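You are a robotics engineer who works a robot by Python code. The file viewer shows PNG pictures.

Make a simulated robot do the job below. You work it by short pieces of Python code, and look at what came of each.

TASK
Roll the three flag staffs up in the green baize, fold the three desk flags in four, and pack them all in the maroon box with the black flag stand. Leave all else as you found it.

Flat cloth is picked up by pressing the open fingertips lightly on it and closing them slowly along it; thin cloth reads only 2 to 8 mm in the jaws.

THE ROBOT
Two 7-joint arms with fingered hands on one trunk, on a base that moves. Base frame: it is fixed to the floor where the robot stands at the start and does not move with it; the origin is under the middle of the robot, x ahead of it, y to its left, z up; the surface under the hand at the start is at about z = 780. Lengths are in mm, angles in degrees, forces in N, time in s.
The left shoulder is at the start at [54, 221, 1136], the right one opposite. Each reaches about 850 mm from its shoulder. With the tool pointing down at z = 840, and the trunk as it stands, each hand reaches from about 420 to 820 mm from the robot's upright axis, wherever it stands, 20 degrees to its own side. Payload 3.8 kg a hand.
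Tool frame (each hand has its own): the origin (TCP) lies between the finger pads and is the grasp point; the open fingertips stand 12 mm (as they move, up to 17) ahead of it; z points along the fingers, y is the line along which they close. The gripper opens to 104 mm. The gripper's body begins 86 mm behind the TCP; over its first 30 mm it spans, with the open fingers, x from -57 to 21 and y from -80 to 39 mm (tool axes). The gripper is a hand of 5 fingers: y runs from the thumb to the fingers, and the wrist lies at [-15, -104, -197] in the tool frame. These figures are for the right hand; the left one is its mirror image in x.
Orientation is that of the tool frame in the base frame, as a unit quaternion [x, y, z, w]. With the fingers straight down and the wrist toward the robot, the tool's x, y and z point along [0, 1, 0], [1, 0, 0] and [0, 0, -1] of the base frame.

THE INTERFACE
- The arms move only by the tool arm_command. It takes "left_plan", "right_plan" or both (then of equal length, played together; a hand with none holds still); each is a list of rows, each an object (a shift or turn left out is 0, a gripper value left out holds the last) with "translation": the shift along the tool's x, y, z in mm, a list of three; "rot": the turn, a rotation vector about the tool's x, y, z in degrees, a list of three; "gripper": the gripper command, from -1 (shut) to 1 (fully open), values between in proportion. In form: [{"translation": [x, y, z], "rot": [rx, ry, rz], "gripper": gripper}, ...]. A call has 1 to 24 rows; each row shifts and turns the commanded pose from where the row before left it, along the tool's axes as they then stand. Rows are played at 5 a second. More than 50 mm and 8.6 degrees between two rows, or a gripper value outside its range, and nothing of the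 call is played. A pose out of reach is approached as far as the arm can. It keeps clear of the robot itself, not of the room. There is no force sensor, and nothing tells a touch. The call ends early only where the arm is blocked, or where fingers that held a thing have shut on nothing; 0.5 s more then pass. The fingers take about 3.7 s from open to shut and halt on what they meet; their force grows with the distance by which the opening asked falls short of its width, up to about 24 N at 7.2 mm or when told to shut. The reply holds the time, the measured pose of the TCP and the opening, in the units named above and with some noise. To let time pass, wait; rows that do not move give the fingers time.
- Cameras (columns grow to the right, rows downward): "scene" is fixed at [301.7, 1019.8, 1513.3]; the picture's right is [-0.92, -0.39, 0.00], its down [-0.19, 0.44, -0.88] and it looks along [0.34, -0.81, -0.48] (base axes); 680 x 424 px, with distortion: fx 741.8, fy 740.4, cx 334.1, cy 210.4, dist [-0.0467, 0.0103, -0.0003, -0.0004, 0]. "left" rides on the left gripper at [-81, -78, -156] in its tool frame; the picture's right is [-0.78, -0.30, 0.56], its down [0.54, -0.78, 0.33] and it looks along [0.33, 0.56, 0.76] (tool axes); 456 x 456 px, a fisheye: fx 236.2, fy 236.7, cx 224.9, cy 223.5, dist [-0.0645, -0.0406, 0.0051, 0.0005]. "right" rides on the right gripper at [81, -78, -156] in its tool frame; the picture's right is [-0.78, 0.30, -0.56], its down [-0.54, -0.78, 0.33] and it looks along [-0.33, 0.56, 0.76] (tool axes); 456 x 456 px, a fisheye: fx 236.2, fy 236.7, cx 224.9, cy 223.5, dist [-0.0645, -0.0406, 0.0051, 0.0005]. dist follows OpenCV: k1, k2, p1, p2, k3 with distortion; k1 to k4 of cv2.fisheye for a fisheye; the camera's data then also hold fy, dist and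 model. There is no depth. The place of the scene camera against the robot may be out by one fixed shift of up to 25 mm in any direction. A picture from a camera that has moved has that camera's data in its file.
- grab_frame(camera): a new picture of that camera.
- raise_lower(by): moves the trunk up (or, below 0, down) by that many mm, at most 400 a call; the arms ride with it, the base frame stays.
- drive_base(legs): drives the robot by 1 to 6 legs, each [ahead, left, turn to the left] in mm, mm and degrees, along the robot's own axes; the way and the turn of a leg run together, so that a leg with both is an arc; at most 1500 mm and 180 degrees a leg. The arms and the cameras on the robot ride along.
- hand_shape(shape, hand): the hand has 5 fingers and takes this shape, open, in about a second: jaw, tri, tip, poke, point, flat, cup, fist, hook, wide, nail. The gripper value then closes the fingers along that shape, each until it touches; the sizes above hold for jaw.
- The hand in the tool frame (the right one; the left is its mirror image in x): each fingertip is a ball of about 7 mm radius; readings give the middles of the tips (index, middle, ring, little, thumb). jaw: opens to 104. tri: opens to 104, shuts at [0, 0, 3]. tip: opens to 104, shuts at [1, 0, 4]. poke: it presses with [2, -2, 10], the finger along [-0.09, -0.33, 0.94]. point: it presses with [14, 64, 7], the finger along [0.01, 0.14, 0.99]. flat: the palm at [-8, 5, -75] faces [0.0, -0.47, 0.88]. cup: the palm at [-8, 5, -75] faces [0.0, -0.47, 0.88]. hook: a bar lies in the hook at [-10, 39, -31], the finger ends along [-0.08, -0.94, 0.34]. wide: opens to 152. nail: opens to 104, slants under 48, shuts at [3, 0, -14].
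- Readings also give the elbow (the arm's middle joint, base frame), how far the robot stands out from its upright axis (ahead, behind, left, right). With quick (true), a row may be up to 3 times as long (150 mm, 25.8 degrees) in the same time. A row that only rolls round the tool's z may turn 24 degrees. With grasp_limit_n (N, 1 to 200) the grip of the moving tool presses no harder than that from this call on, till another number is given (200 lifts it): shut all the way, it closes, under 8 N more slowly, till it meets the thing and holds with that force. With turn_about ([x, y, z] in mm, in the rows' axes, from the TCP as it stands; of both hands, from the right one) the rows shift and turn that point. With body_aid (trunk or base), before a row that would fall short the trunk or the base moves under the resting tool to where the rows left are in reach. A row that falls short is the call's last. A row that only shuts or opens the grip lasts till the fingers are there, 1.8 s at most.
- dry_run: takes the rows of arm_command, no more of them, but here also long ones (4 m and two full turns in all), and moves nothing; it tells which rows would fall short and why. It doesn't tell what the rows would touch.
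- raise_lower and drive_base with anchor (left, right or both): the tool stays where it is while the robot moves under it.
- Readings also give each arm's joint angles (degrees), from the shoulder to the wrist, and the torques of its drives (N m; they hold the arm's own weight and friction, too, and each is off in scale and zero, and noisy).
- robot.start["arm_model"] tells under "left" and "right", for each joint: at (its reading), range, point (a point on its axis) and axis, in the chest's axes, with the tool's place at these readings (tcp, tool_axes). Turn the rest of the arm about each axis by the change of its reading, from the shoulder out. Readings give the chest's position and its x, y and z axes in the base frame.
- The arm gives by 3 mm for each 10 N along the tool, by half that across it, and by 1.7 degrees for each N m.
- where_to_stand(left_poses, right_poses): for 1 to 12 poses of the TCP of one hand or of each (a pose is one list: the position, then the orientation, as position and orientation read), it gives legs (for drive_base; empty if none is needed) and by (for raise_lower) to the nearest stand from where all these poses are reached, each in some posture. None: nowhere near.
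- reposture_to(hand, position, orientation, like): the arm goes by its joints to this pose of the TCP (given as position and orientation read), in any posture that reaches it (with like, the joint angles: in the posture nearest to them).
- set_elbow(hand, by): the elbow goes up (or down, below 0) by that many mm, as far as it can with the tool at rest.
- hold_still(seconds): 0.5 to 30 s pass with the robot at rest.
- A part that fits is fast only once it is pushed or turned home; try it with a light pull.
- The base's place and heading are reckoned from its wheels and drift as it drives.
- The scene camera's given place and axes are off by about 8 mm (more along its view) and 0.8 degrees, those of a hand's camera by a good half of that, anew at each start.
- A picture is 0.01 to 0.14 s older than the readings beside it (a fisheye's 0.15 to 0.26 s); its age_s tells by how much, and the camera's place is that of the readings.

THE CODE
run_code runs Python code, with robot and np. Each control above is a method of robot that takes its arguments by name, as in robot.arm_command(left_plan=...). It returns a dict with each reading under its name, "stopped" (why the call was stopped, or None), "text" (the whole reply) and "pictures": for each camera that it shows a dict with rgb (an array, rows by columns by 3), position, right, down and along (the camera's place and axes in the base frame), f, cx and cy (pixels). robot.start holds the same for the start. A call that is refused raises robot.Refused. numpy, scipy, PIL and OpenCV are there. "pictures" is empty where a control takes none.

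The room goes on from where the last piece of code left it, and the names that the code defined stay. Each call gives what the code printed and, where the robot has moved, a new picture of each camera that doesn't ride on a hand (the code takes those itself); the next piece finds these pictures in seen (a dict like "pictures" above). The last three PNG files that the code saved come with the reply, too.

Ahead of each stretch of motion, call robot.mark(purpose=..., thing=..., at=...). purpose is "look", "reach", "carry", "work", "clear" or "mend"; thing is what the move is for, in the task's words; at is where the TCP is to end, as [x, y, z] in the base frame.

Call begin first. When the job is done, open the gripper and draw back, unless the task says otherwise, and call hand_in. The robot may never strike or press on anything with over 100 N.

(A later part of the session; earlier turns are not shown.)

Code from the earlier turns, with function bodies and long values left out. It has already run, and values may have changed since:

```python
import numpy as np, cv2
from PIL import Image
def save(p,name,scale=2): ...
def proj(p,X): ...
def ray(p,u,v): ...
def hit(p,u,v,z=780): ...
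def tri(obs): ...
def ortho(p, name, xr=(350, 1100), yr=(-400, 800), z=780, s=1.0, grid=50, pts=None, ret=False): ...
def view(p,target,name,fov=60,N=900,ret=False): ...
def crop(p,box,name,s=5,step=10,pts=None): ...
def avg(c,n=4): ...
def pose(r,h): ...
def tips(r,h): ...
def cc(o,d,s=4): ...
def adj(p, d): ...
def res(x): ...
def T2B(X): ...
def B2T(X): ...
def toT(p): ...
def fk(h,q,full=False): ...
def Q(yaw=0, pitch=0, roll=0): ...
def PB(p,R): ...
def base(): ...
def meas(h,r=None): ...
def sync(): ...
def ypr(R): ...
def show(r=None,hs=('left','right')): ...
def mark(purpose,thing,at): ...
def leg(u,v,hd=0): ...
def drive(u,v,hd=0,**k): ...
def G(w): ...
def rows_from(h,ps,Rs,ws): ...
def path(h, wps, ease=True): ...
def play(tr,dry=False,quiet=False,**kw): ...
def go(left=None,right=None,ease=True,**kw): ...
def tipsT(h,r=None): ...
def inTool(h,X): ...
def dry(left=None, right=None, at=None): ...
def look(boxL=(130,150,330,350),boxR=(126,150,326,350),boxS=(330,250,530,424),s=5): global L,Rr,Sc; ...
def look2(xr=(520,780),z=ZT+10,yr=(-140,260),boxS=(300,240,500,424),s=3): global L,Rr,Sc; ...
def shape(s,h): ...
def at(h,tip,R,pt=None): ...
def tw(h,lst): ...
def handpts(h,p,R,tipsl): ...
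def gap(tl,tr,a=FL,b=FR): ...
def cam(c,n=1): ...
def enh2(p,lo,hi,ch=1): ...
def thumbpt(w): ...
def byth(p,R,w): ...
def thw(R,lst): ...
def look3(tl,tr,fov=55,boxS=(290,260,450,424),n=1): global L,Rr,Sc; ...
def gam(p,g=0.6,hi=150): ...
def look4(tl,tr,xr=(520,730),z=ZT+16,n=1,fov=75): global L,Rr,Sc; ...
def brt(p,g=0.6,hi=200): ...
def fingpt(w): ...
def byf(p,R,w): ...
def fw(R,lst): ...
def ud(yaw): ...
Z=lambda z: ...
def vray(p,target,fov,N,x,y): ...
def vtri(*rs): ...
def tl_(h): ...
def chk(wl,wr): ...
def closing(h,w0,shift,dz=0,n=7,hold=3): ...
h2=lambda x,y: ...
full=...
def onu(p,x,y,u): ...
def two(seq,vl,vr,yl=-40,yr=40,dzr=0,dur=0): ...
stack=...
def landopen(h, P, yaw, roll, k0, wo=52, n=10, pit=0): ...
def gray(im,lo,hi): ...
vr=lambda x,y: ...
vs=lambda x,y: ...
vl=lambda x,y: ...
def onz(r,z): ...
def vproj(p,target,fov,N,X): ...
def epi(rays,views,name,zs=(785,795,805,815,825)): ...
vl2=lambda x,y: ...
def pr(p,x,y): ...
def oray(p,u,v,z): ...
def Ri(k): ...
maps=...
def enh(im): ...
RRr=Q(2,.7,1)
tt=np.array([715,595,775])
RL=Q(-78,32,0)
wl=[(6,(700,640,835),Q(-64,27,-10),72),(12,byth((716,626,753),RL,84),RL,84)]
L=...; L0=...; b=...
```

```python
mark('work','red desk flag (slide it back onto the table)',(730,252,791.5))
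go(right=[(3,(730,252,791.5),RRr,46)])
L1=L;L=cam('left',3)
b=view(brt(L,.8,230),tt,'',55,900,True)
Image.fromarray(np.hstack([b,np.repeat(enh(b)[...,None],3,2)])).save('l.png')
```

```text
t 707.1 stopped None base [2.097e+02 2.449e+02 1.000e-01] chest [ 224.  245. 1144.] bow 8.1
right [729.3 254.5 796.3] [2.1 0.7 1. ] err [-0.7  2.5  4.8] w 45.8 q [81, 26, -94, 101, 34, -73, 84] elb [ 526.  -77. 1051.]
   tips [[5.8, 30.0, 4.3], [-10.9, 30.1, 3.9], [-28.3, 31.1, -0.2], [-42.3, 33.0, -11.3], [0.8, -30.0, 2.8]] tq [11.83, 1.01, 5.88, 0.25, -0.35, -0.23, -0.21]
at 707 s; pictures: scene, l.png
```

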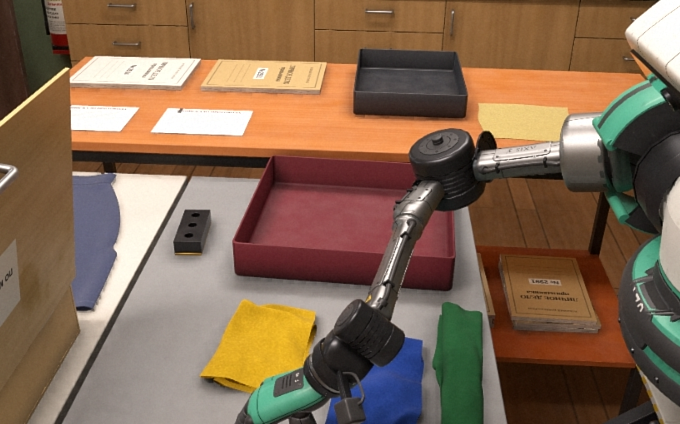

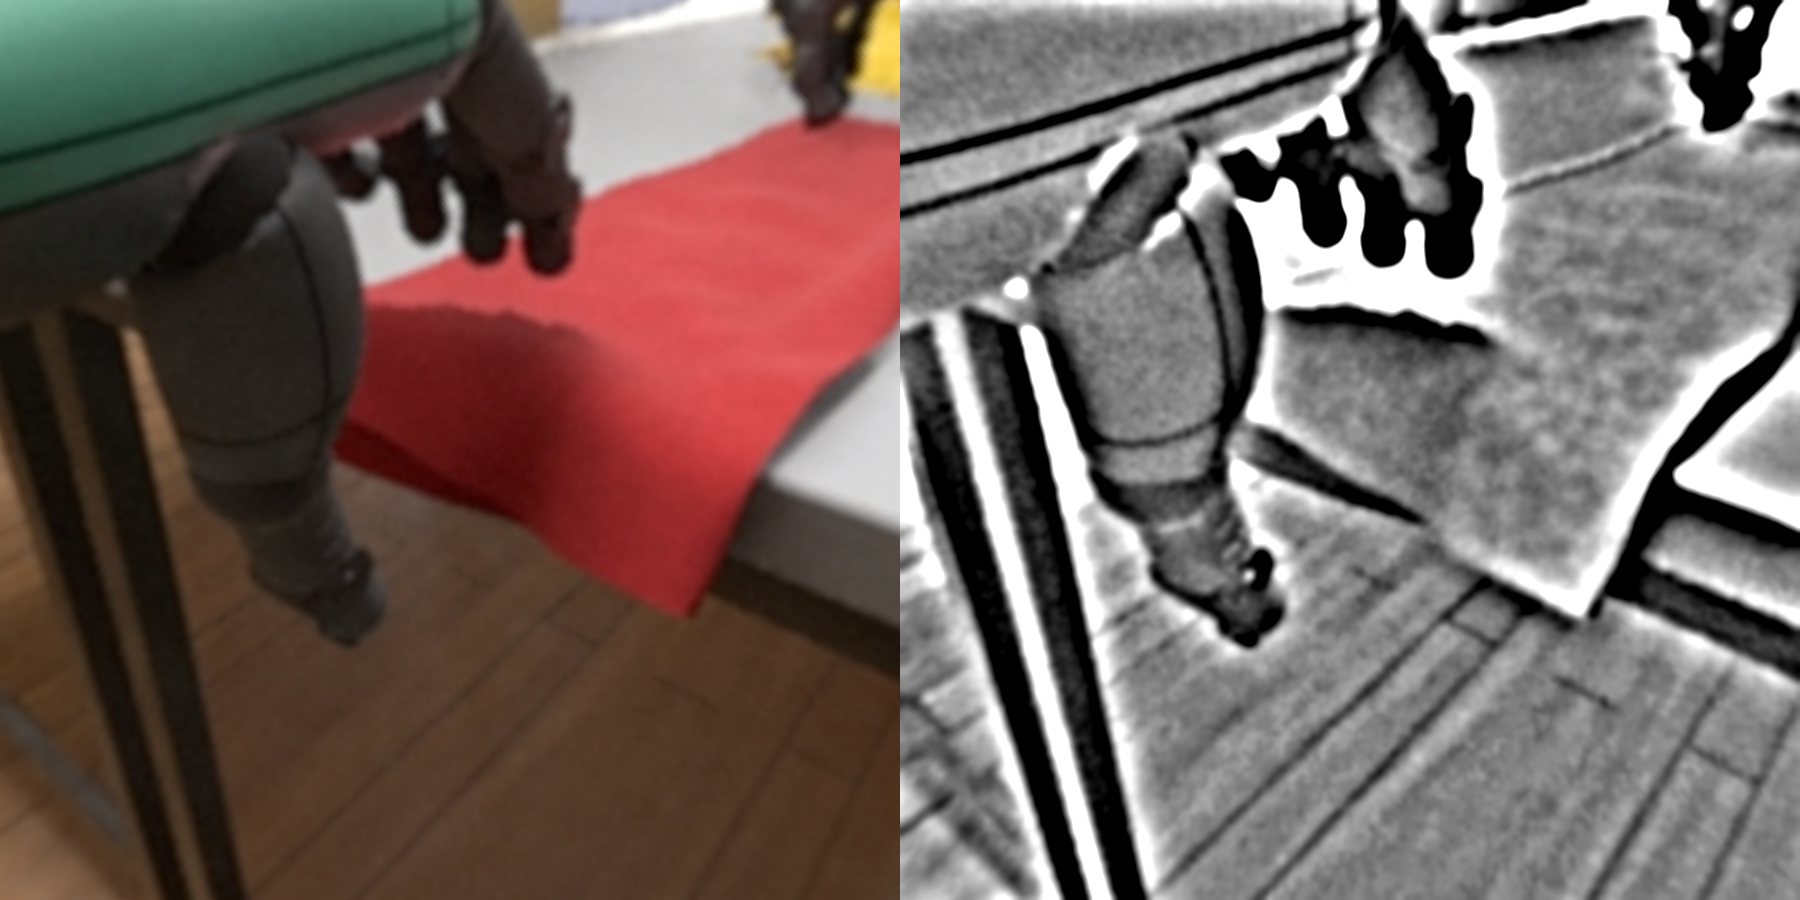

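```python
for x,y in [(500,518),(450,503),(400,483),(450,480),(400,450),(693,617)]:
    r=vray(L,tt,55,900,x,y);print((x,y),[onz(r,z).round(0).tolist() for z in (775,768,761,754,747)])
print('table top edge / bottom edge')
for x,y in [(765,472),(895,535)]: print(onz(vray(L,tt,55,900,x,y),782),onz(vray(L,tt,55,900,x,y),779))
for x,y in [(730,556),(895,628)]:
    r=vray(L,tt,55,900,x,y);print([onz(r,z).round(0).tolist() for z in (765,760,755,750)])
```

```text
(500, 518) [[692.0, 608.0, 775.0], [697.0, 600.0, 768.0], [703.0, 592.0, 761.0], [708.0, 585.0, 754.0], [714.0, 577.0, 747.0]]
(450, 503) [[702.0, 610.0, 775.0], [709.0, 603.0, 768.0], [715.0, 595.0, 761.0], [721.0, 587.0, 754.0], [727.0, 580.0, 747.0]]
(400, 483) [[715.0, 611.0, 775.0], [722.0, 604.0, 768.0], [729.0, 596.0, 761.0], [736.0, 589.0, 754.0], [743.0, 581.0, 747.0]]
(450, 480) [[707.0, 604.0, 775.0], [714.0, 596.0, 768.0], [721.0, 588.0, 761.0], [727.0, 580.0, 754.0], [734.0, 572.0, 747.0]]
(400, 450) [[723.0, 602.0, 775.0], [731.0, 594.0, 768.0], [739.0, 586.0, 761.0], [746.0, 577.0, 754.0], [754.0, 569.0, 747.0]]
(693, 617) [[651.0, 610.0, 775.0], [654.0, 602.0, 768.0], [656.0, 595.0, 761.0], [659.0, 587.0, 754.0], [661.0, 579.0, 747.0]]
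table top edge / bottom edge
[656. 571. 782.] [657. 567. 779.]
[631. 576. 782.] [631. 572. 779.]
[[657.0, 578.0, 765.0], [659.0, 572.0, 760.0], [661.0, 565.0, 755.0], [663.0, 559.0, 750.0]]
[[626.0, 579.0, 765.0], [626.0, 572.0, 760.0], [627.0, 566.0, 755.0], [627.0, 560.0, 750.0]]
at 707 s; pictures: none, as the robot has not moved
```

```python
wl=[(3,byth((716,618,742),RL,100),RL,100),(7,byth((716,583,742),RL,100),RL,100),(10,byth((716,583,762),RL,86),RL,86),(14,byth((716,587,786),RL,66),RL,66)]
if chk(wl,None):
    mark('reach','red desk flag (its left end)',byth((716,587,786),RL,4))
    go(left=wl,ease=False)
    L=cam('left',3)
    b=view(brt(L,.8,230),tt,'',55,900,True)
    Image.fromarray(np.hstack([b,np.repeat(enh(b)[...,None],3,2)])).save('l.png')
```

```text
min gap 199.0 reach True
t 711.1 stopped None base [2.097e+02 2.449e+02 1.000e-01] chest [ 224.  245. 1144.] bow 8.1
left [722.8 554.9 808.8] [-78.1  32.    0.1] err [-0.1  0.2 -0.8] w 61.4 q [33, 37, -1, 62, 103, -94, -90] elb [385. 642. 939.]
   tips [[-6.3, 38.2, 4.1], [10.6, 39.3, 4.1], [27.1, 40.5, -0.7], [42.5, 40.8, -12.5], [0.2, -37.7, 2.7]] tq [11.94, 9.11, 4.44, 5.26, 1.04, -0.11, -0.24]
at 711 s; pictures: scene, l.png
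```

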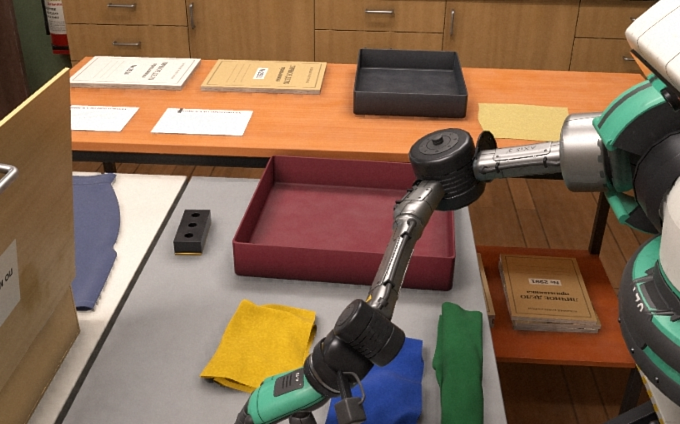

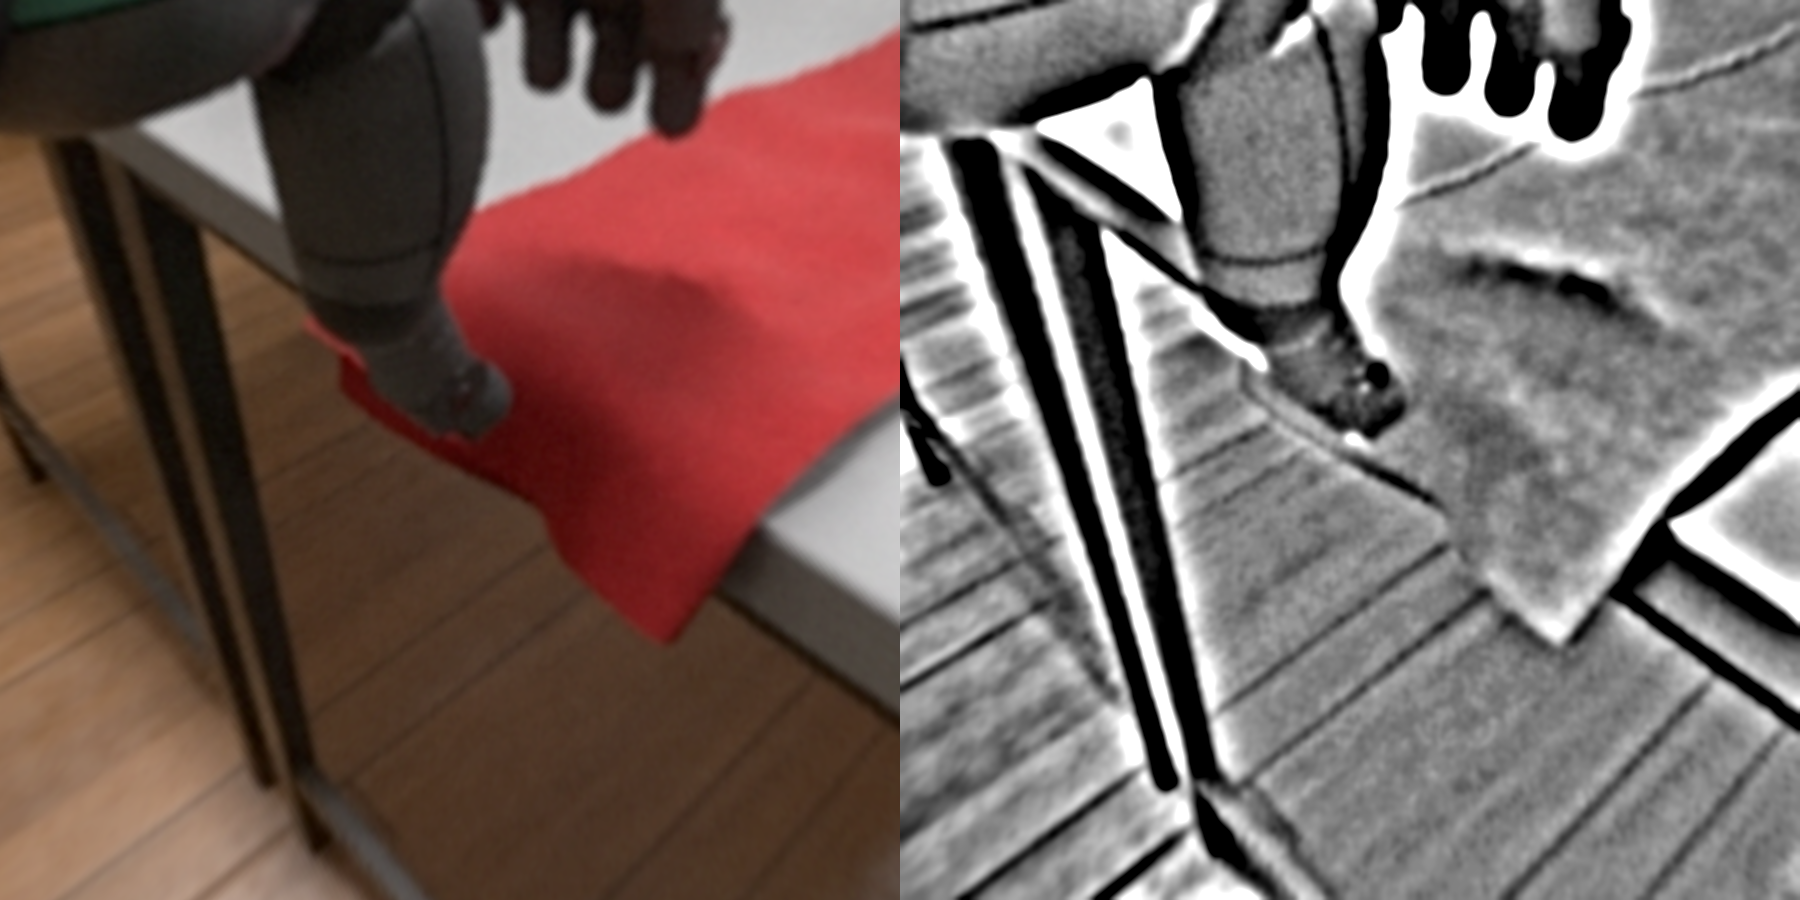

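```python
L2=L
# previous picture (same cloth state) was overwritten; rebuild its rays from the stored pose
import copy
Lp=copy.copy(L1)
print(Lp['position'],L2['position'])
for nm,a,b_ in [('tube corner',(693,617),(668,645)),('notch',(530,527),(543,517)),('table edge top',(765,472),(765,525)),('table edge bottom',(730,556),(718,593))]:
    print(nm,vtri(vray(Lp,tt,55,900,*a),vray(L2,tt,55,900,*b_)))
for x,y in [(480,478),(430,447),(340,388),(305,322)]:
    r=vray(L2,tt,55,900,x,y);print((x,y),[onz(r,z).round(0).tolist() for z in (775,768,761,754,747,740)])
print(tipsT('left').round(0))
for x,y in [(765,525),(895,615),(150,133),(280,215)]: print(onz(vray(L2,tt,55,900,x,y),782),onz(vray(L2,tt,55,900,x,y),779))
```

```text
[614.37514759 716.92816633 873.92991886] [613.12737365 685.82168803 902.2326893 ]
tube corner (array([659.8, 583.7, 751.1]), [np.float64(0.1), np.float64(0.1)])
notch (array([707.2, 571.8, 743.8]), [np.float64(0.9), np.float64(0.9)])
table edge top (array([656.3, 567.4, 779.5]), [np.float64(0.6), np.float64(0.6)])
table edge bottom (array([658.2, 572.4, 760.6]), [np.float64(0.3), np.float64(0.3)])
(480, 478) [[704.0, 596.0, 775.0], [709.0, 591.0, 768.0], [714.0, 586.0, 761.0], [719.0, 581.0, 754.0], [724.0, 576.0, 747.0], [729.0, 571.0, 740.0]]
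(430, 447) [[718.0, 598.0, 775.0], [724.0, 593.0, 768.0], [730.0, 588.0, 761.0], [736.0, 583.0, 754.0], [742.0, 578.0, 747.0], [747.0, 573.0, 740.0]]
(340, 388) [[748.0, 600.0, 775.0], [755.0, 595.0, 768.0], [763.0, 591.0, 761.0], [770.0, 586.0, 754.0], [777.0, 581.0, 747.0], [785.0, 576.0, 740.0]]
(305, 322) [[776.0, 591.0, 775.0], [784.0, 586.0, 768.0], [793.0, 580.0, 761.0], [802.0, 575.0, 754.0], [811.0, 570.0, 747.0], [820.0, 565.0, 740.0]]
[[724. 520. 826.]
 [740. 522. 826.]
 [756. 527. 831.]
 [770. 536. 841.]
 [717. 585. 787.]]
[655. 570. 782.] [656. 567. 779.]
[628. 571. 782.] [629. 568. 779.]
[893. 571. 782.] [900. 568. 779.]
[816. 571. 782.] [821. 568. 779.]
at 711 s; pictures: none, as the robot has not moved
```

```python
wl=[(3,byth((716,604,778),RL,80),RL,80),(7,byth((716,606,752),RL,90),RL,90)]
wr=[(1,(730,252,791.5),RRr,46),(6,(730,236,791.5),RRr,46)]
if chk(wl,wr):
    mark('mend','red desk flag (its left end)',wl[-1][1])
    go(left=wl,right=wr)
    L=cam('left',3)
    b=view(brt(L,.8,230),tt,'',55,900,True)
    Image.fromarray(np.hstack([b,np.repeat(enh(b)[...,None],3,2)])).save('l.png')
```

```text
min gap 211.0 reach True
t 713.7 stopped None base [2.097e+02 2.449e+02 1.000e-01] chest [ 223.  245. 1144.] bow 8.1
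left [724.9 563.3 781.7] [-78.1  32.    0.1] err [-0.1 -0.4 -0.2] w 89.6 q [36, 36, -2, 55, 101, -95, -96] elb [396. 636. 941.]
   tips [[-6.3, 52.4, 4.2], [11.0, 50.5, 3.9], [28.0, 51.4, -0.1], [43.0, 50.4, -15.4], [0.2, -52.9, 2.8]] tq [11.34, 9.24, 4.34, 5.76, 1.07, -0.17, -0.16]
right [730.  237.5 796.2] [2.  0.7 1. ] err [0.  1.5 4.7] w 45.9 q [80, 29, -94, 103, 34, -72, 84] elb [ 520.  -91. 1052.]
   tips [[5.8, 30.0, 4.3], [-10.9, 30.1, 3.9], [-28.3, 31.1, -0.2], [-42.3, 33.0, -11.3], [-0.3, -30.7, 3.3]] tq [11.34, 0.98, 5.43, -0.18, -0.28, -0.2, -0.22]
at 714 s; pictures: scene, l.png
```

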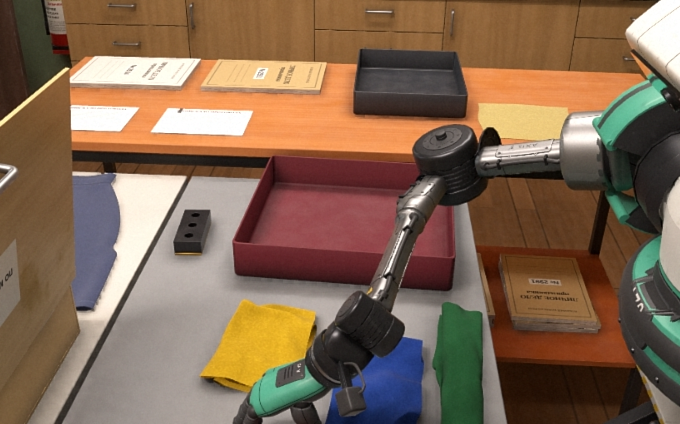

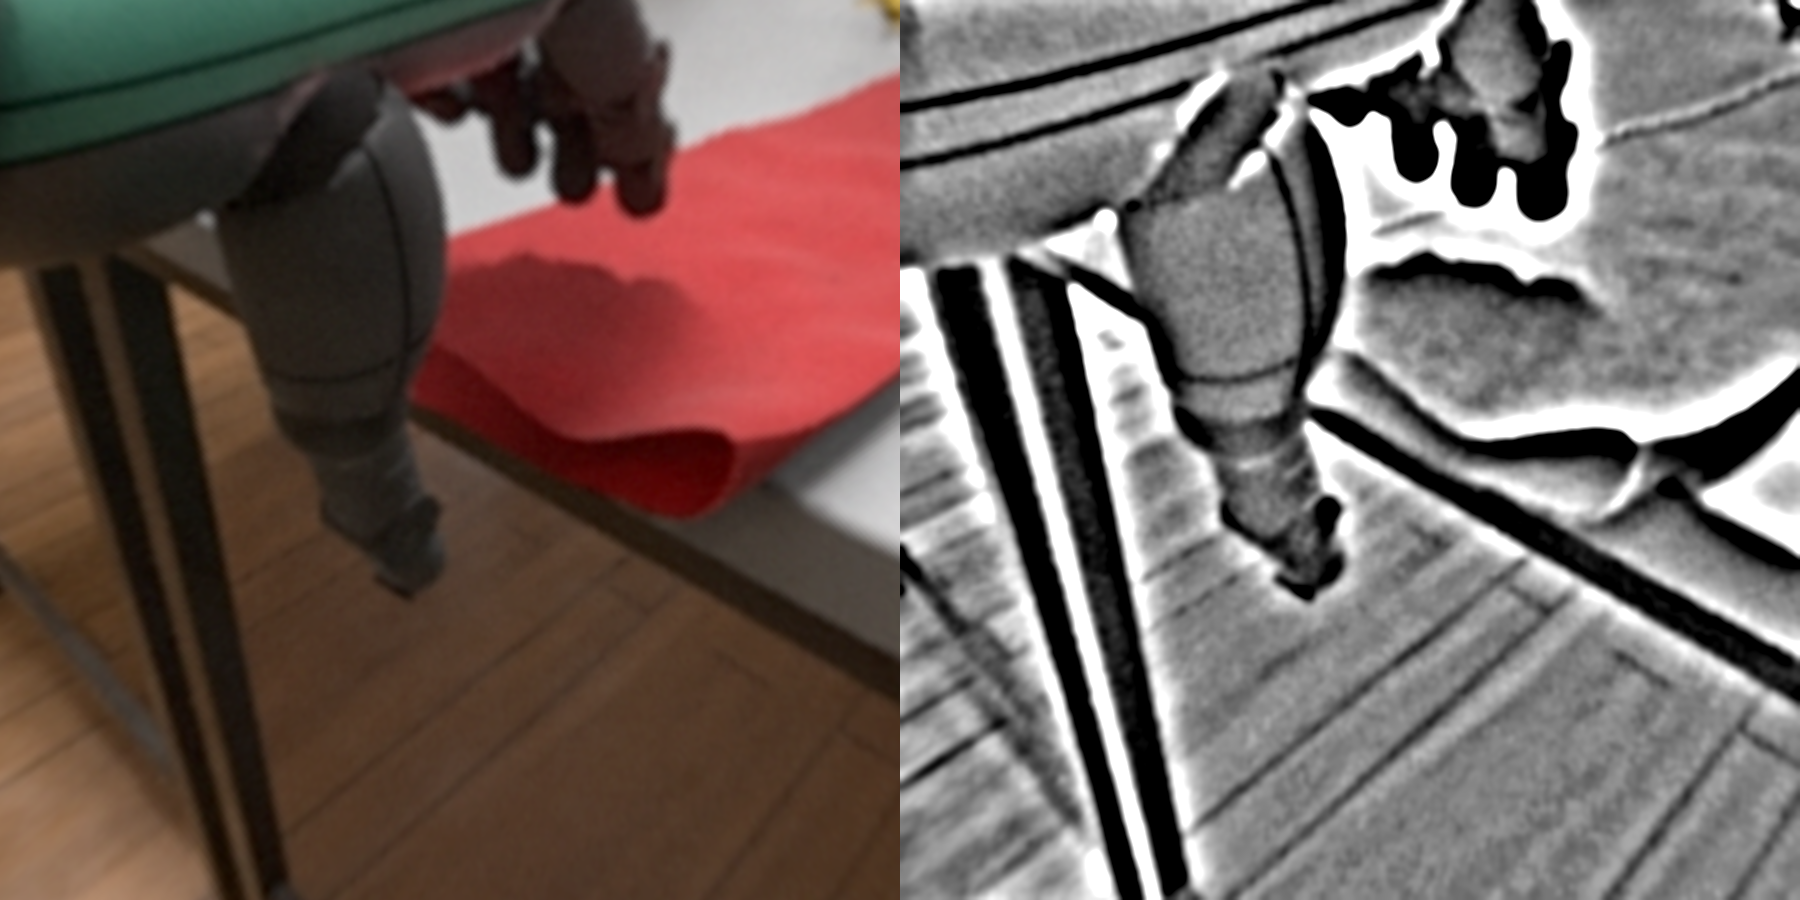

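```python
for x,y in [(420,408),(470,432),(520,455),(600,490),(680,517),(480,385),(540,428),(730,440)]:
    r=vray(L,tt,55,900,x,y);print((x,y),[onz(r,z).round(0).tolist() for z in (792,785,780,775,770,765,760)])
for x,y in [(775,478),(895,540)]: print(onz(vray(L,tt,55,900,x,y),780))
print(tipsT('left').round(0))
```

```text
(420, 408) [[711.0, 607.0, 792.0], [719.0, 599.0, 785.0], [725.0, 594.0, 780.0], [730.0, 589.0, 775.0], [736.0, 583.0, 770.0], [742.0, 578.0, 765.0], [748.0, 573.0, 760.0]]
(470, 432) [[699.0, 606.0, 792.0], [706.0, 598.0, 785.0], [711.0, 593.0, 780.0], [716.0, 588.0, 775.0], [721.0, 582.0, 770.0], [727.0, 577.0, 765.0], [732.0, 572.0, 760.0]]
(520, 455) [[689.0, 605.0, 792.0], [695.0, 597.0, 785.0], [699.0, 592.0, 780.0], [704.0, 586.0, 775.0], [708.0, 581.0, 770.0], [713.0, 576.0, 765.0], [717.0, 570.0, 760.0]]
(600, 490) [[674.0, 603.0, 792.0], [679.0, 595.0, 785.0], [682.0, 590.0, 780.0], [686.0, 584.0, 775.0], [689.0, 579.0, 770.0], [693.0, 573.0, 765.0], [696.0, 568.0, 760.0]]
(680, 517) [[661.0, 600.0, 792.0], [665.0, 592.0, 785.0], [668.0, 586.0, 780.0], [671.0, 580.0, 775.0], [674.0, 575.0, 770.0], [676.0, 569.0, 765.0], [679.0, 563.0, 760.0]]
(480, 385) [[709.0, 593.0, 792.0], [717.0, 585.0, 785.0], [722.0, 579.0, 780.0], [728.0, 573.0, 775.0], [733.0, 567.0, 770.0], [739.0, 561.0, 765.0], [745.0, 554.0, 760.0]]
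(540, 428) [[692.0, 596.0, 792.0], [698.0, 588.0, 785.0], [703.0, 582.0, 780.0], [707.0, 576.0, 775.0], [712.0, 570.0, 770.0], [716.0, 565.0, 765.0], [721.0, 559.0, 760.0]]
(730, 440) [[667.0, 576.0, 792.0], [671.0, 566.0, 785.0], [674.0, 559.0, 780.0], [677.0, 552.0, 775.0], [680.0, 545.0, 770.0], [683.0, 538.0, 765.0], [686.0, 531.0, 760.0]]
[662. 564. 780.]
[640. 566. 780.]
[[728. 516. 806.]
 [745. 522. 805.]
 [761. 526. 809.]
 [774. 538. 821.]
 [716. 606. 751.]]
at 714 s; pictures: none, as the robot has not moved
```

```python
wl=[(4,byth((714,578,750),RL,90),RL,90),(6,byth((714,577.5,761),RL,84),RL,84),(9,byth((714,581,777),RL,70),RL,70),(12,byth((714,579,788),RL,56),RL,56)]
if chk(wl,None):
    mark('reach','red desk flag (its left end)',byth((714,579,788),RL,4))
    go(left=wl,ease=False)
    L=cam('left',3)
    b=view(brt(L,.8,230),tt,'',50,900,True)
    Image.fromarray(np.hstack([b,np.repeat(enh(b)[...,None],3,2)])).save('l.png')
```

```text
min gap 205.0 reach True
t 716.6 stopped None base [2.097e+02 2.449e+02 1.000e-01] chest [ 223.  245. 1144.] bow 8.1
left [720.3 550.1 808.7] [-78.1  32.    0.1] err [ 0.3 -0.7 -0.2] w 58.1 q [32, 38, -2, 64, 104, -93, -90] elb [381. 644. 937.]
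   tips [[-6.2, 35.0, 4.3], [11.0, 36.1, 3.3], [26.8, 35.4, 0.0], [42.9, 37.1, -12.5], [-0.3, -36.5, 3.3]] tq [11.78, 8.54, 4.77, 5.22, 1.07, -0.14, -0.23]
at 717 s; pictures: scene, l.png
```

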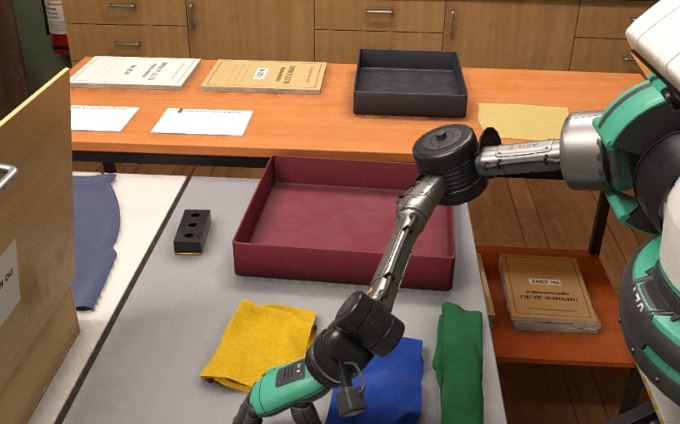

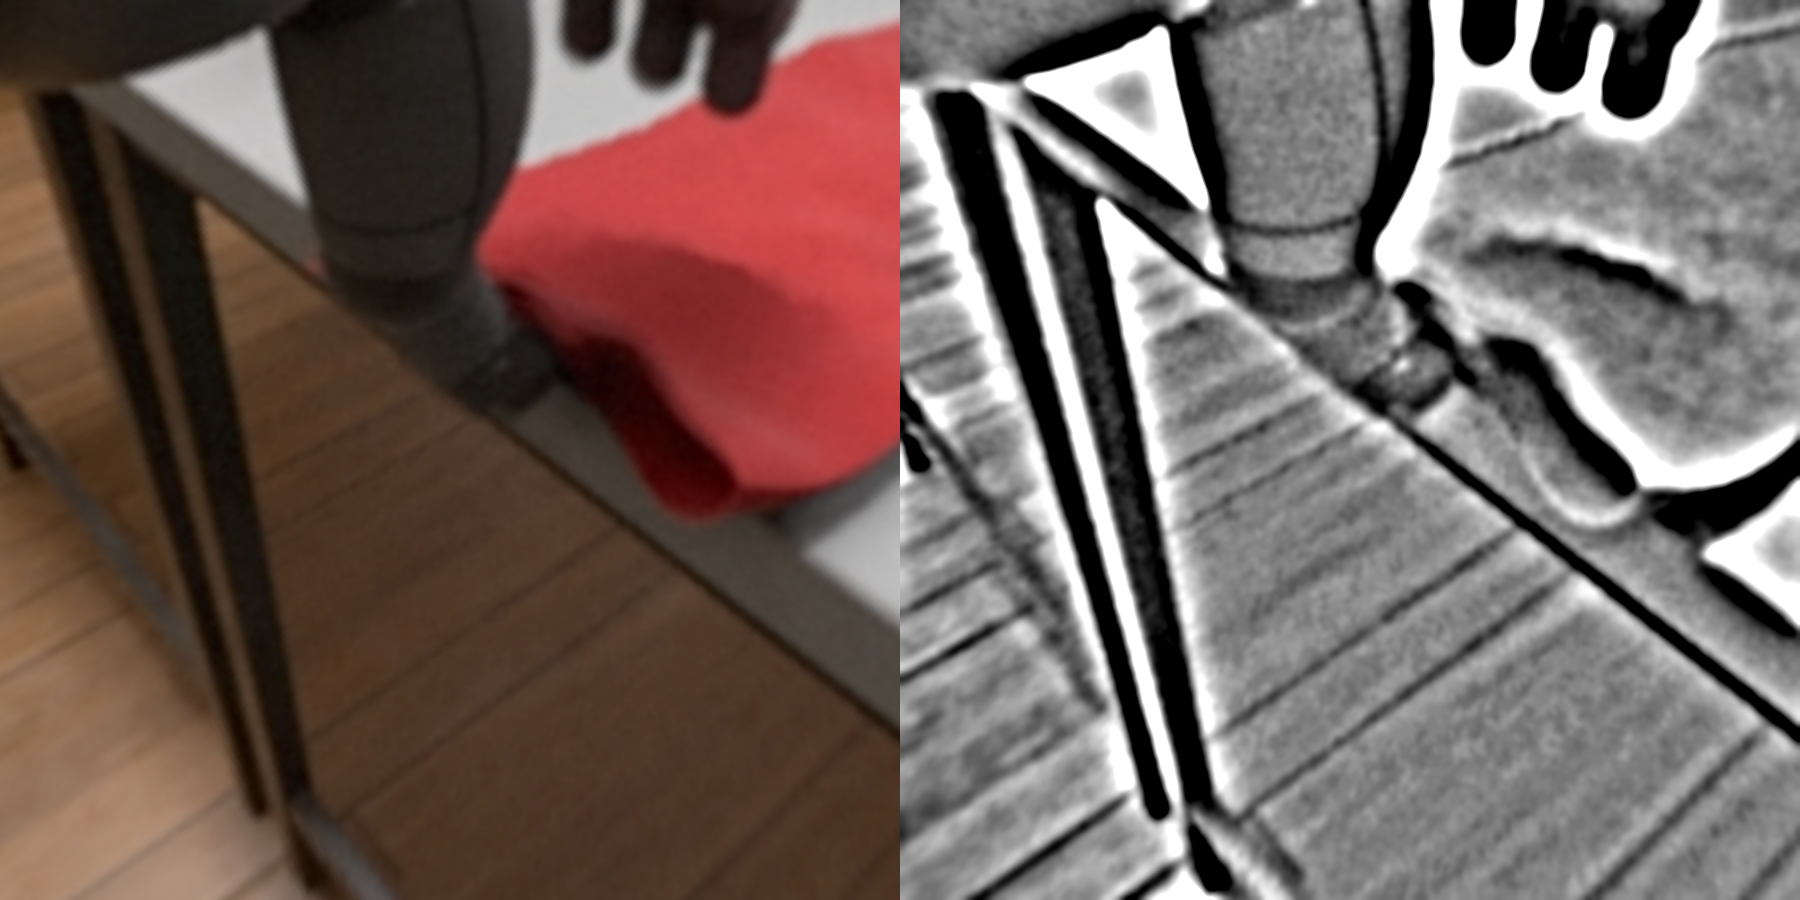

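```python
wl=[(2,byth((714,577,793),RL,50),RL,50),(6,byth((714,570,793),RL,32),RL,32),(12,byth((714,568,793.5),RL,8),RL,8),(15,byth((714,568,794),RL,4),RL,0)]
if chk(wl,None):
    go(left=wl,ease=False,grasp_limit_n=17)
    L=cam('left',3)
    b=view(brt(L,.7,230),meas('left')[0],'',50,900,True)
    Image.fromarray(np.hstack([b,np.repeat(enh(b)[...,None],3,2)])).save('l.png')
```

```text
min gap 219.0 reach True
t 721.2 stopped None base [2.097e+02 2.449e+02 1.000e-01] chest [ 224.  245. 1144.] bow 8.1
left [715.7 561.3 800.9] [-78.1  32.    0.1] err [ 0.3 -0.1 -0.3] w 3.0 q [32, 38, -1, 62, 104, -94, -92] elb [380. 646. 938.]
   tips [[-6.6, 9.3, 4.5], [11.1, 7.2, 2.9], [26.9, 4.1, 1.0], [42.9, 6.0, -12.1], [0.0, -6.0, 2.3]] tq [11.47, 9.7, 4.74, 5.24, 1.03, -0.13, -0.2]
at 722 s; pictures: scene, l.png
```

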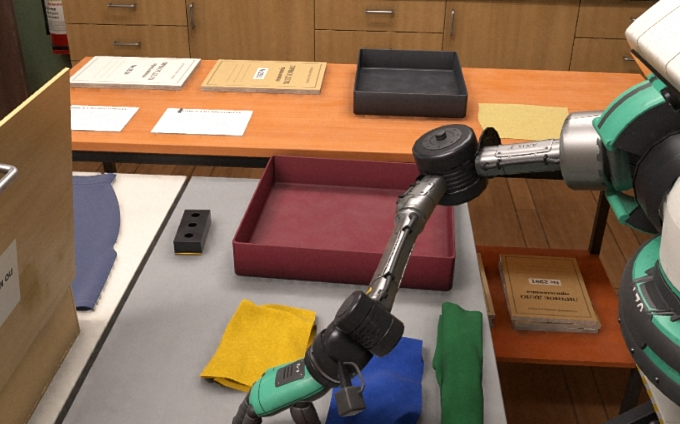

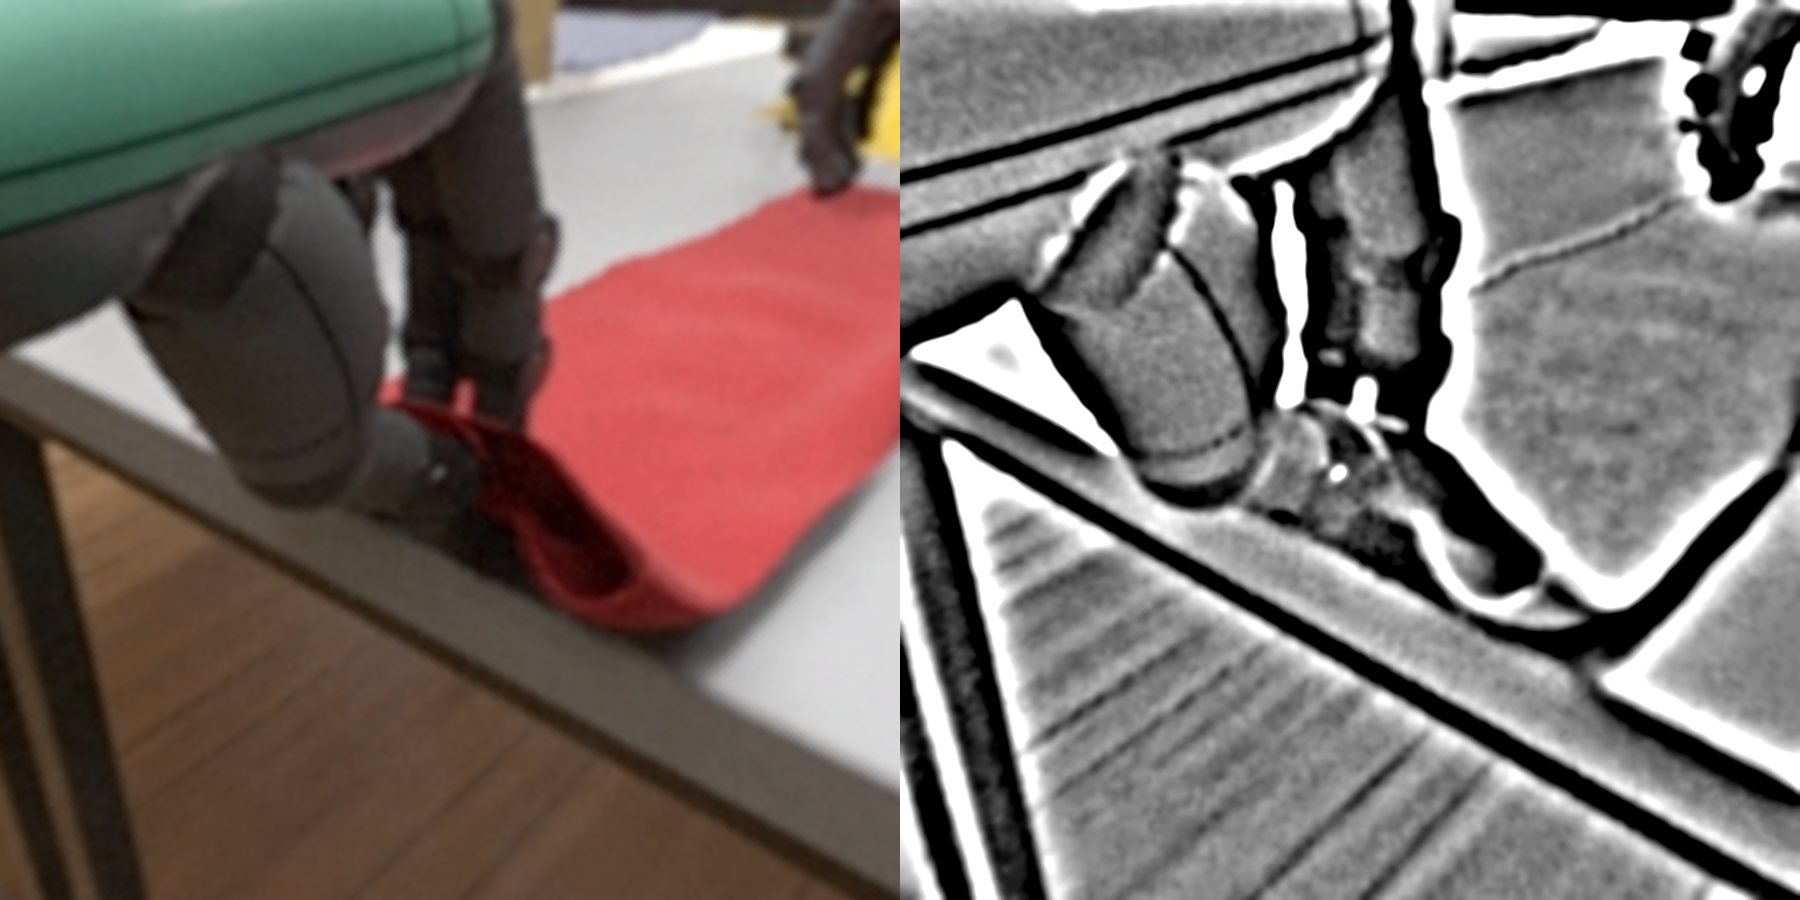

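```python
wl=[(3,(716,553,835),Q(-80,30,0),0),(7,(716,510,905),Q(-85,23,0),0),(11,(717,435,948),Q(-90,15,0),0),(15,(717,355,948),Q(-94,8,0),0),(19,(717,290,912),Q(-98,1,0),0),(23,(717,248,855),Q(-101,-5,0),0)]
wr=[(8,(730,236,791.5),RRr,46),(10,(730,228,818),RRr,46),(14,(728,135,880),Q(14,10,0),46),(19,(715,40,905),Q(35,18,0),46)]
if chk(wl,wr):
    mark('work','red desk flag (second fold)',wl[-1][1])
    go(left=wl,right=wr)
    Rr=cam('right',2);L=cam('left',2)
    full(L,'a.png');full(Rr,'b.png');stack(['a.png','b.png'],'f.png',1)
    maps((600,880),(60,600),787)
```

```text
min gap 125.0 reach True
t 726.8 stopped None base [2.097e+02 2.449e+02 1.000e-01] chest [ 224.  245. 1144.] bow 8.2
left [718.  246.9 854.7] [-100.8   -4.7   -0. ] err [ 1.  -1.1 -0.3] w 0.7 q [59, 15, -44, 81, 72, -91, -55] elb [498. 524. 972.]
   tips [[-6.2, 7.6, 3.6], [11.1, 7.2, 2.9], [27.5, 1.7, 0.1], [42.3, 4.4, -12.5], [0.0, -6.0, 2.3]] tq [14.66, -1.41, 5.84, 4.8, 0.49, 0.38, -0.25]
right [714.5  40.5 907.5] [34.9 17.9 -0.1] err [-0.5  0.5  2.5] w 45.9 q [91, 82, -96, 124, 66, -26, 18] elb [ 335. -261. 1126.]
   tips [[5.8, 30.0, 4.3], [-10.8, 30.5, 4.3], [-28.3, 31.1, -0.2], [-42.3, 33.0, -11.3], [-0.3, -30.7, 3.3]] tq [8.43, 1.1, 8.02, 0.03, -0.05, 1.0, -0.09]
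at 727 s; pictures: scene, f.png, s.png
```

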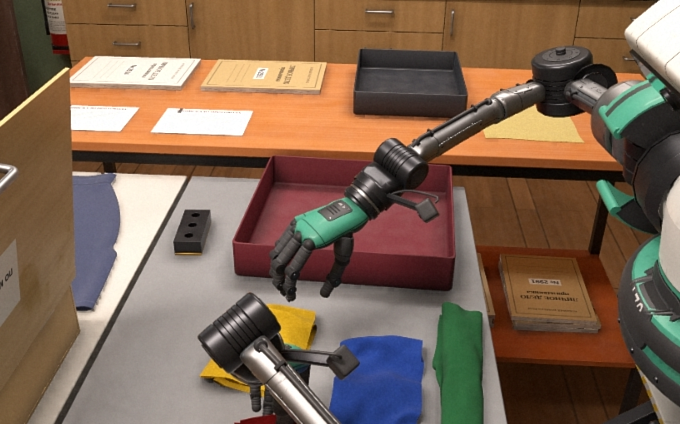

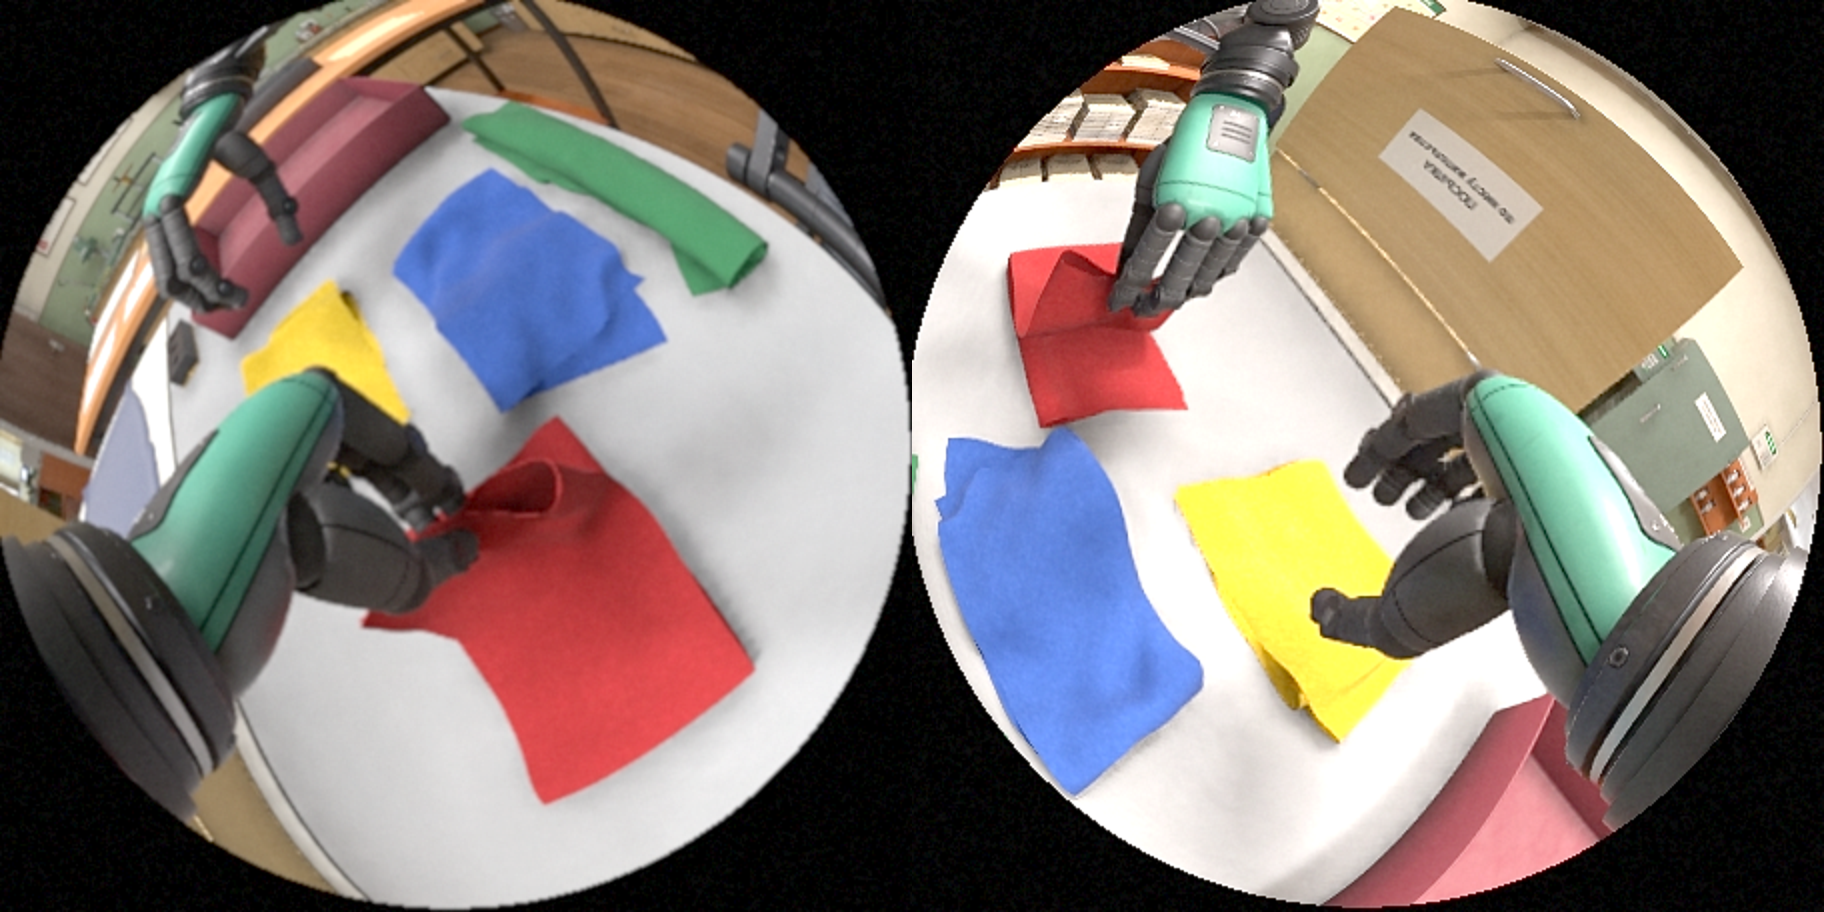

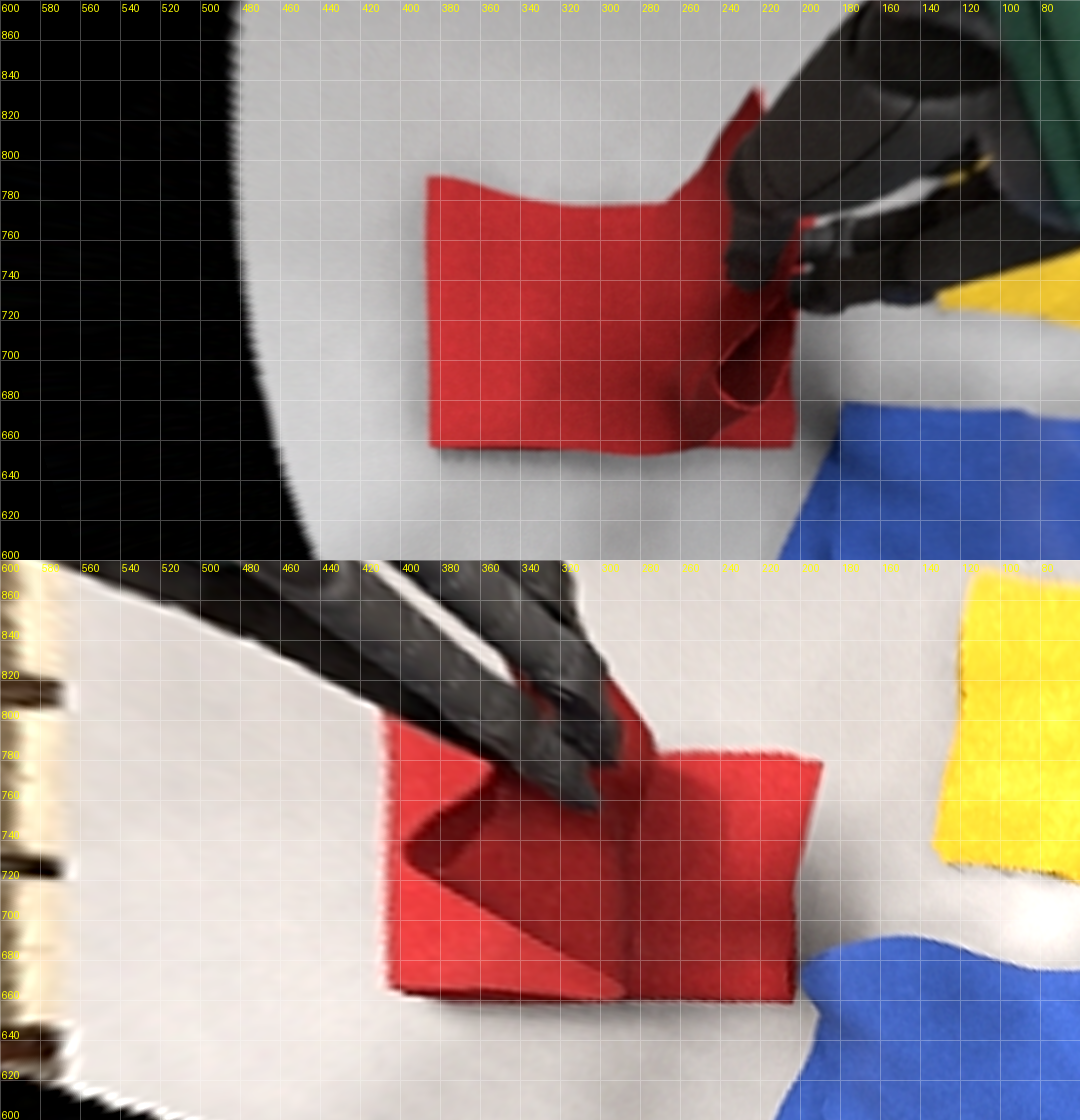

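```python
wl=[(3,(718,233,832),Q(-95,-13,0),0),(6,(718,222,812),Q(-90,-20,0),0)]
wl2=wl+[(11,(718,214,816),Q(-90,-20,0),36),(16,(718,215,868),Q(-88,-10,0),46)]
if chk(wl2,None):
    go(left=wl)
    Rr=cam('right',2);L=cam('left',2)
    maps((600,880),(60,600),789)
    tt=np.array([718,230,800])
    a=view(brt(Rr,1.,255),tt,'',36,800,True);b=view(brt(L,.8,230),tt,'',60,800,True)
    Image.fromarray(np.hstack([b,a])).save('l.png')
```

```text
min gap 86.0 reach True
t 728.8 stopped None base [2.097e+02 2.449e+02 1.000e-01] chest [ 224.  245. 1144.] bow 8.2
left [719.2 221.2 811.9] [-90.2 -20.1   0.2] err [ 1.2 -0.8 -0.1] w 0.7 q [62, 8, -54, 75, 57, -90, -39] elb [507. 485. 977.]
   tips [[-6.2, 7.6, 3.6], [11.1, 7.2, 2.9], [27.5, 1.7, 0.1], [42.3, 4.4, -12.5], [0.0, -6.0, 2.3]] tq [14.68, -1.98, 6.03, 5.31, 0.23, 0.31, -0.27]
at 729 s; pictures: scene, s.png, l.png
```

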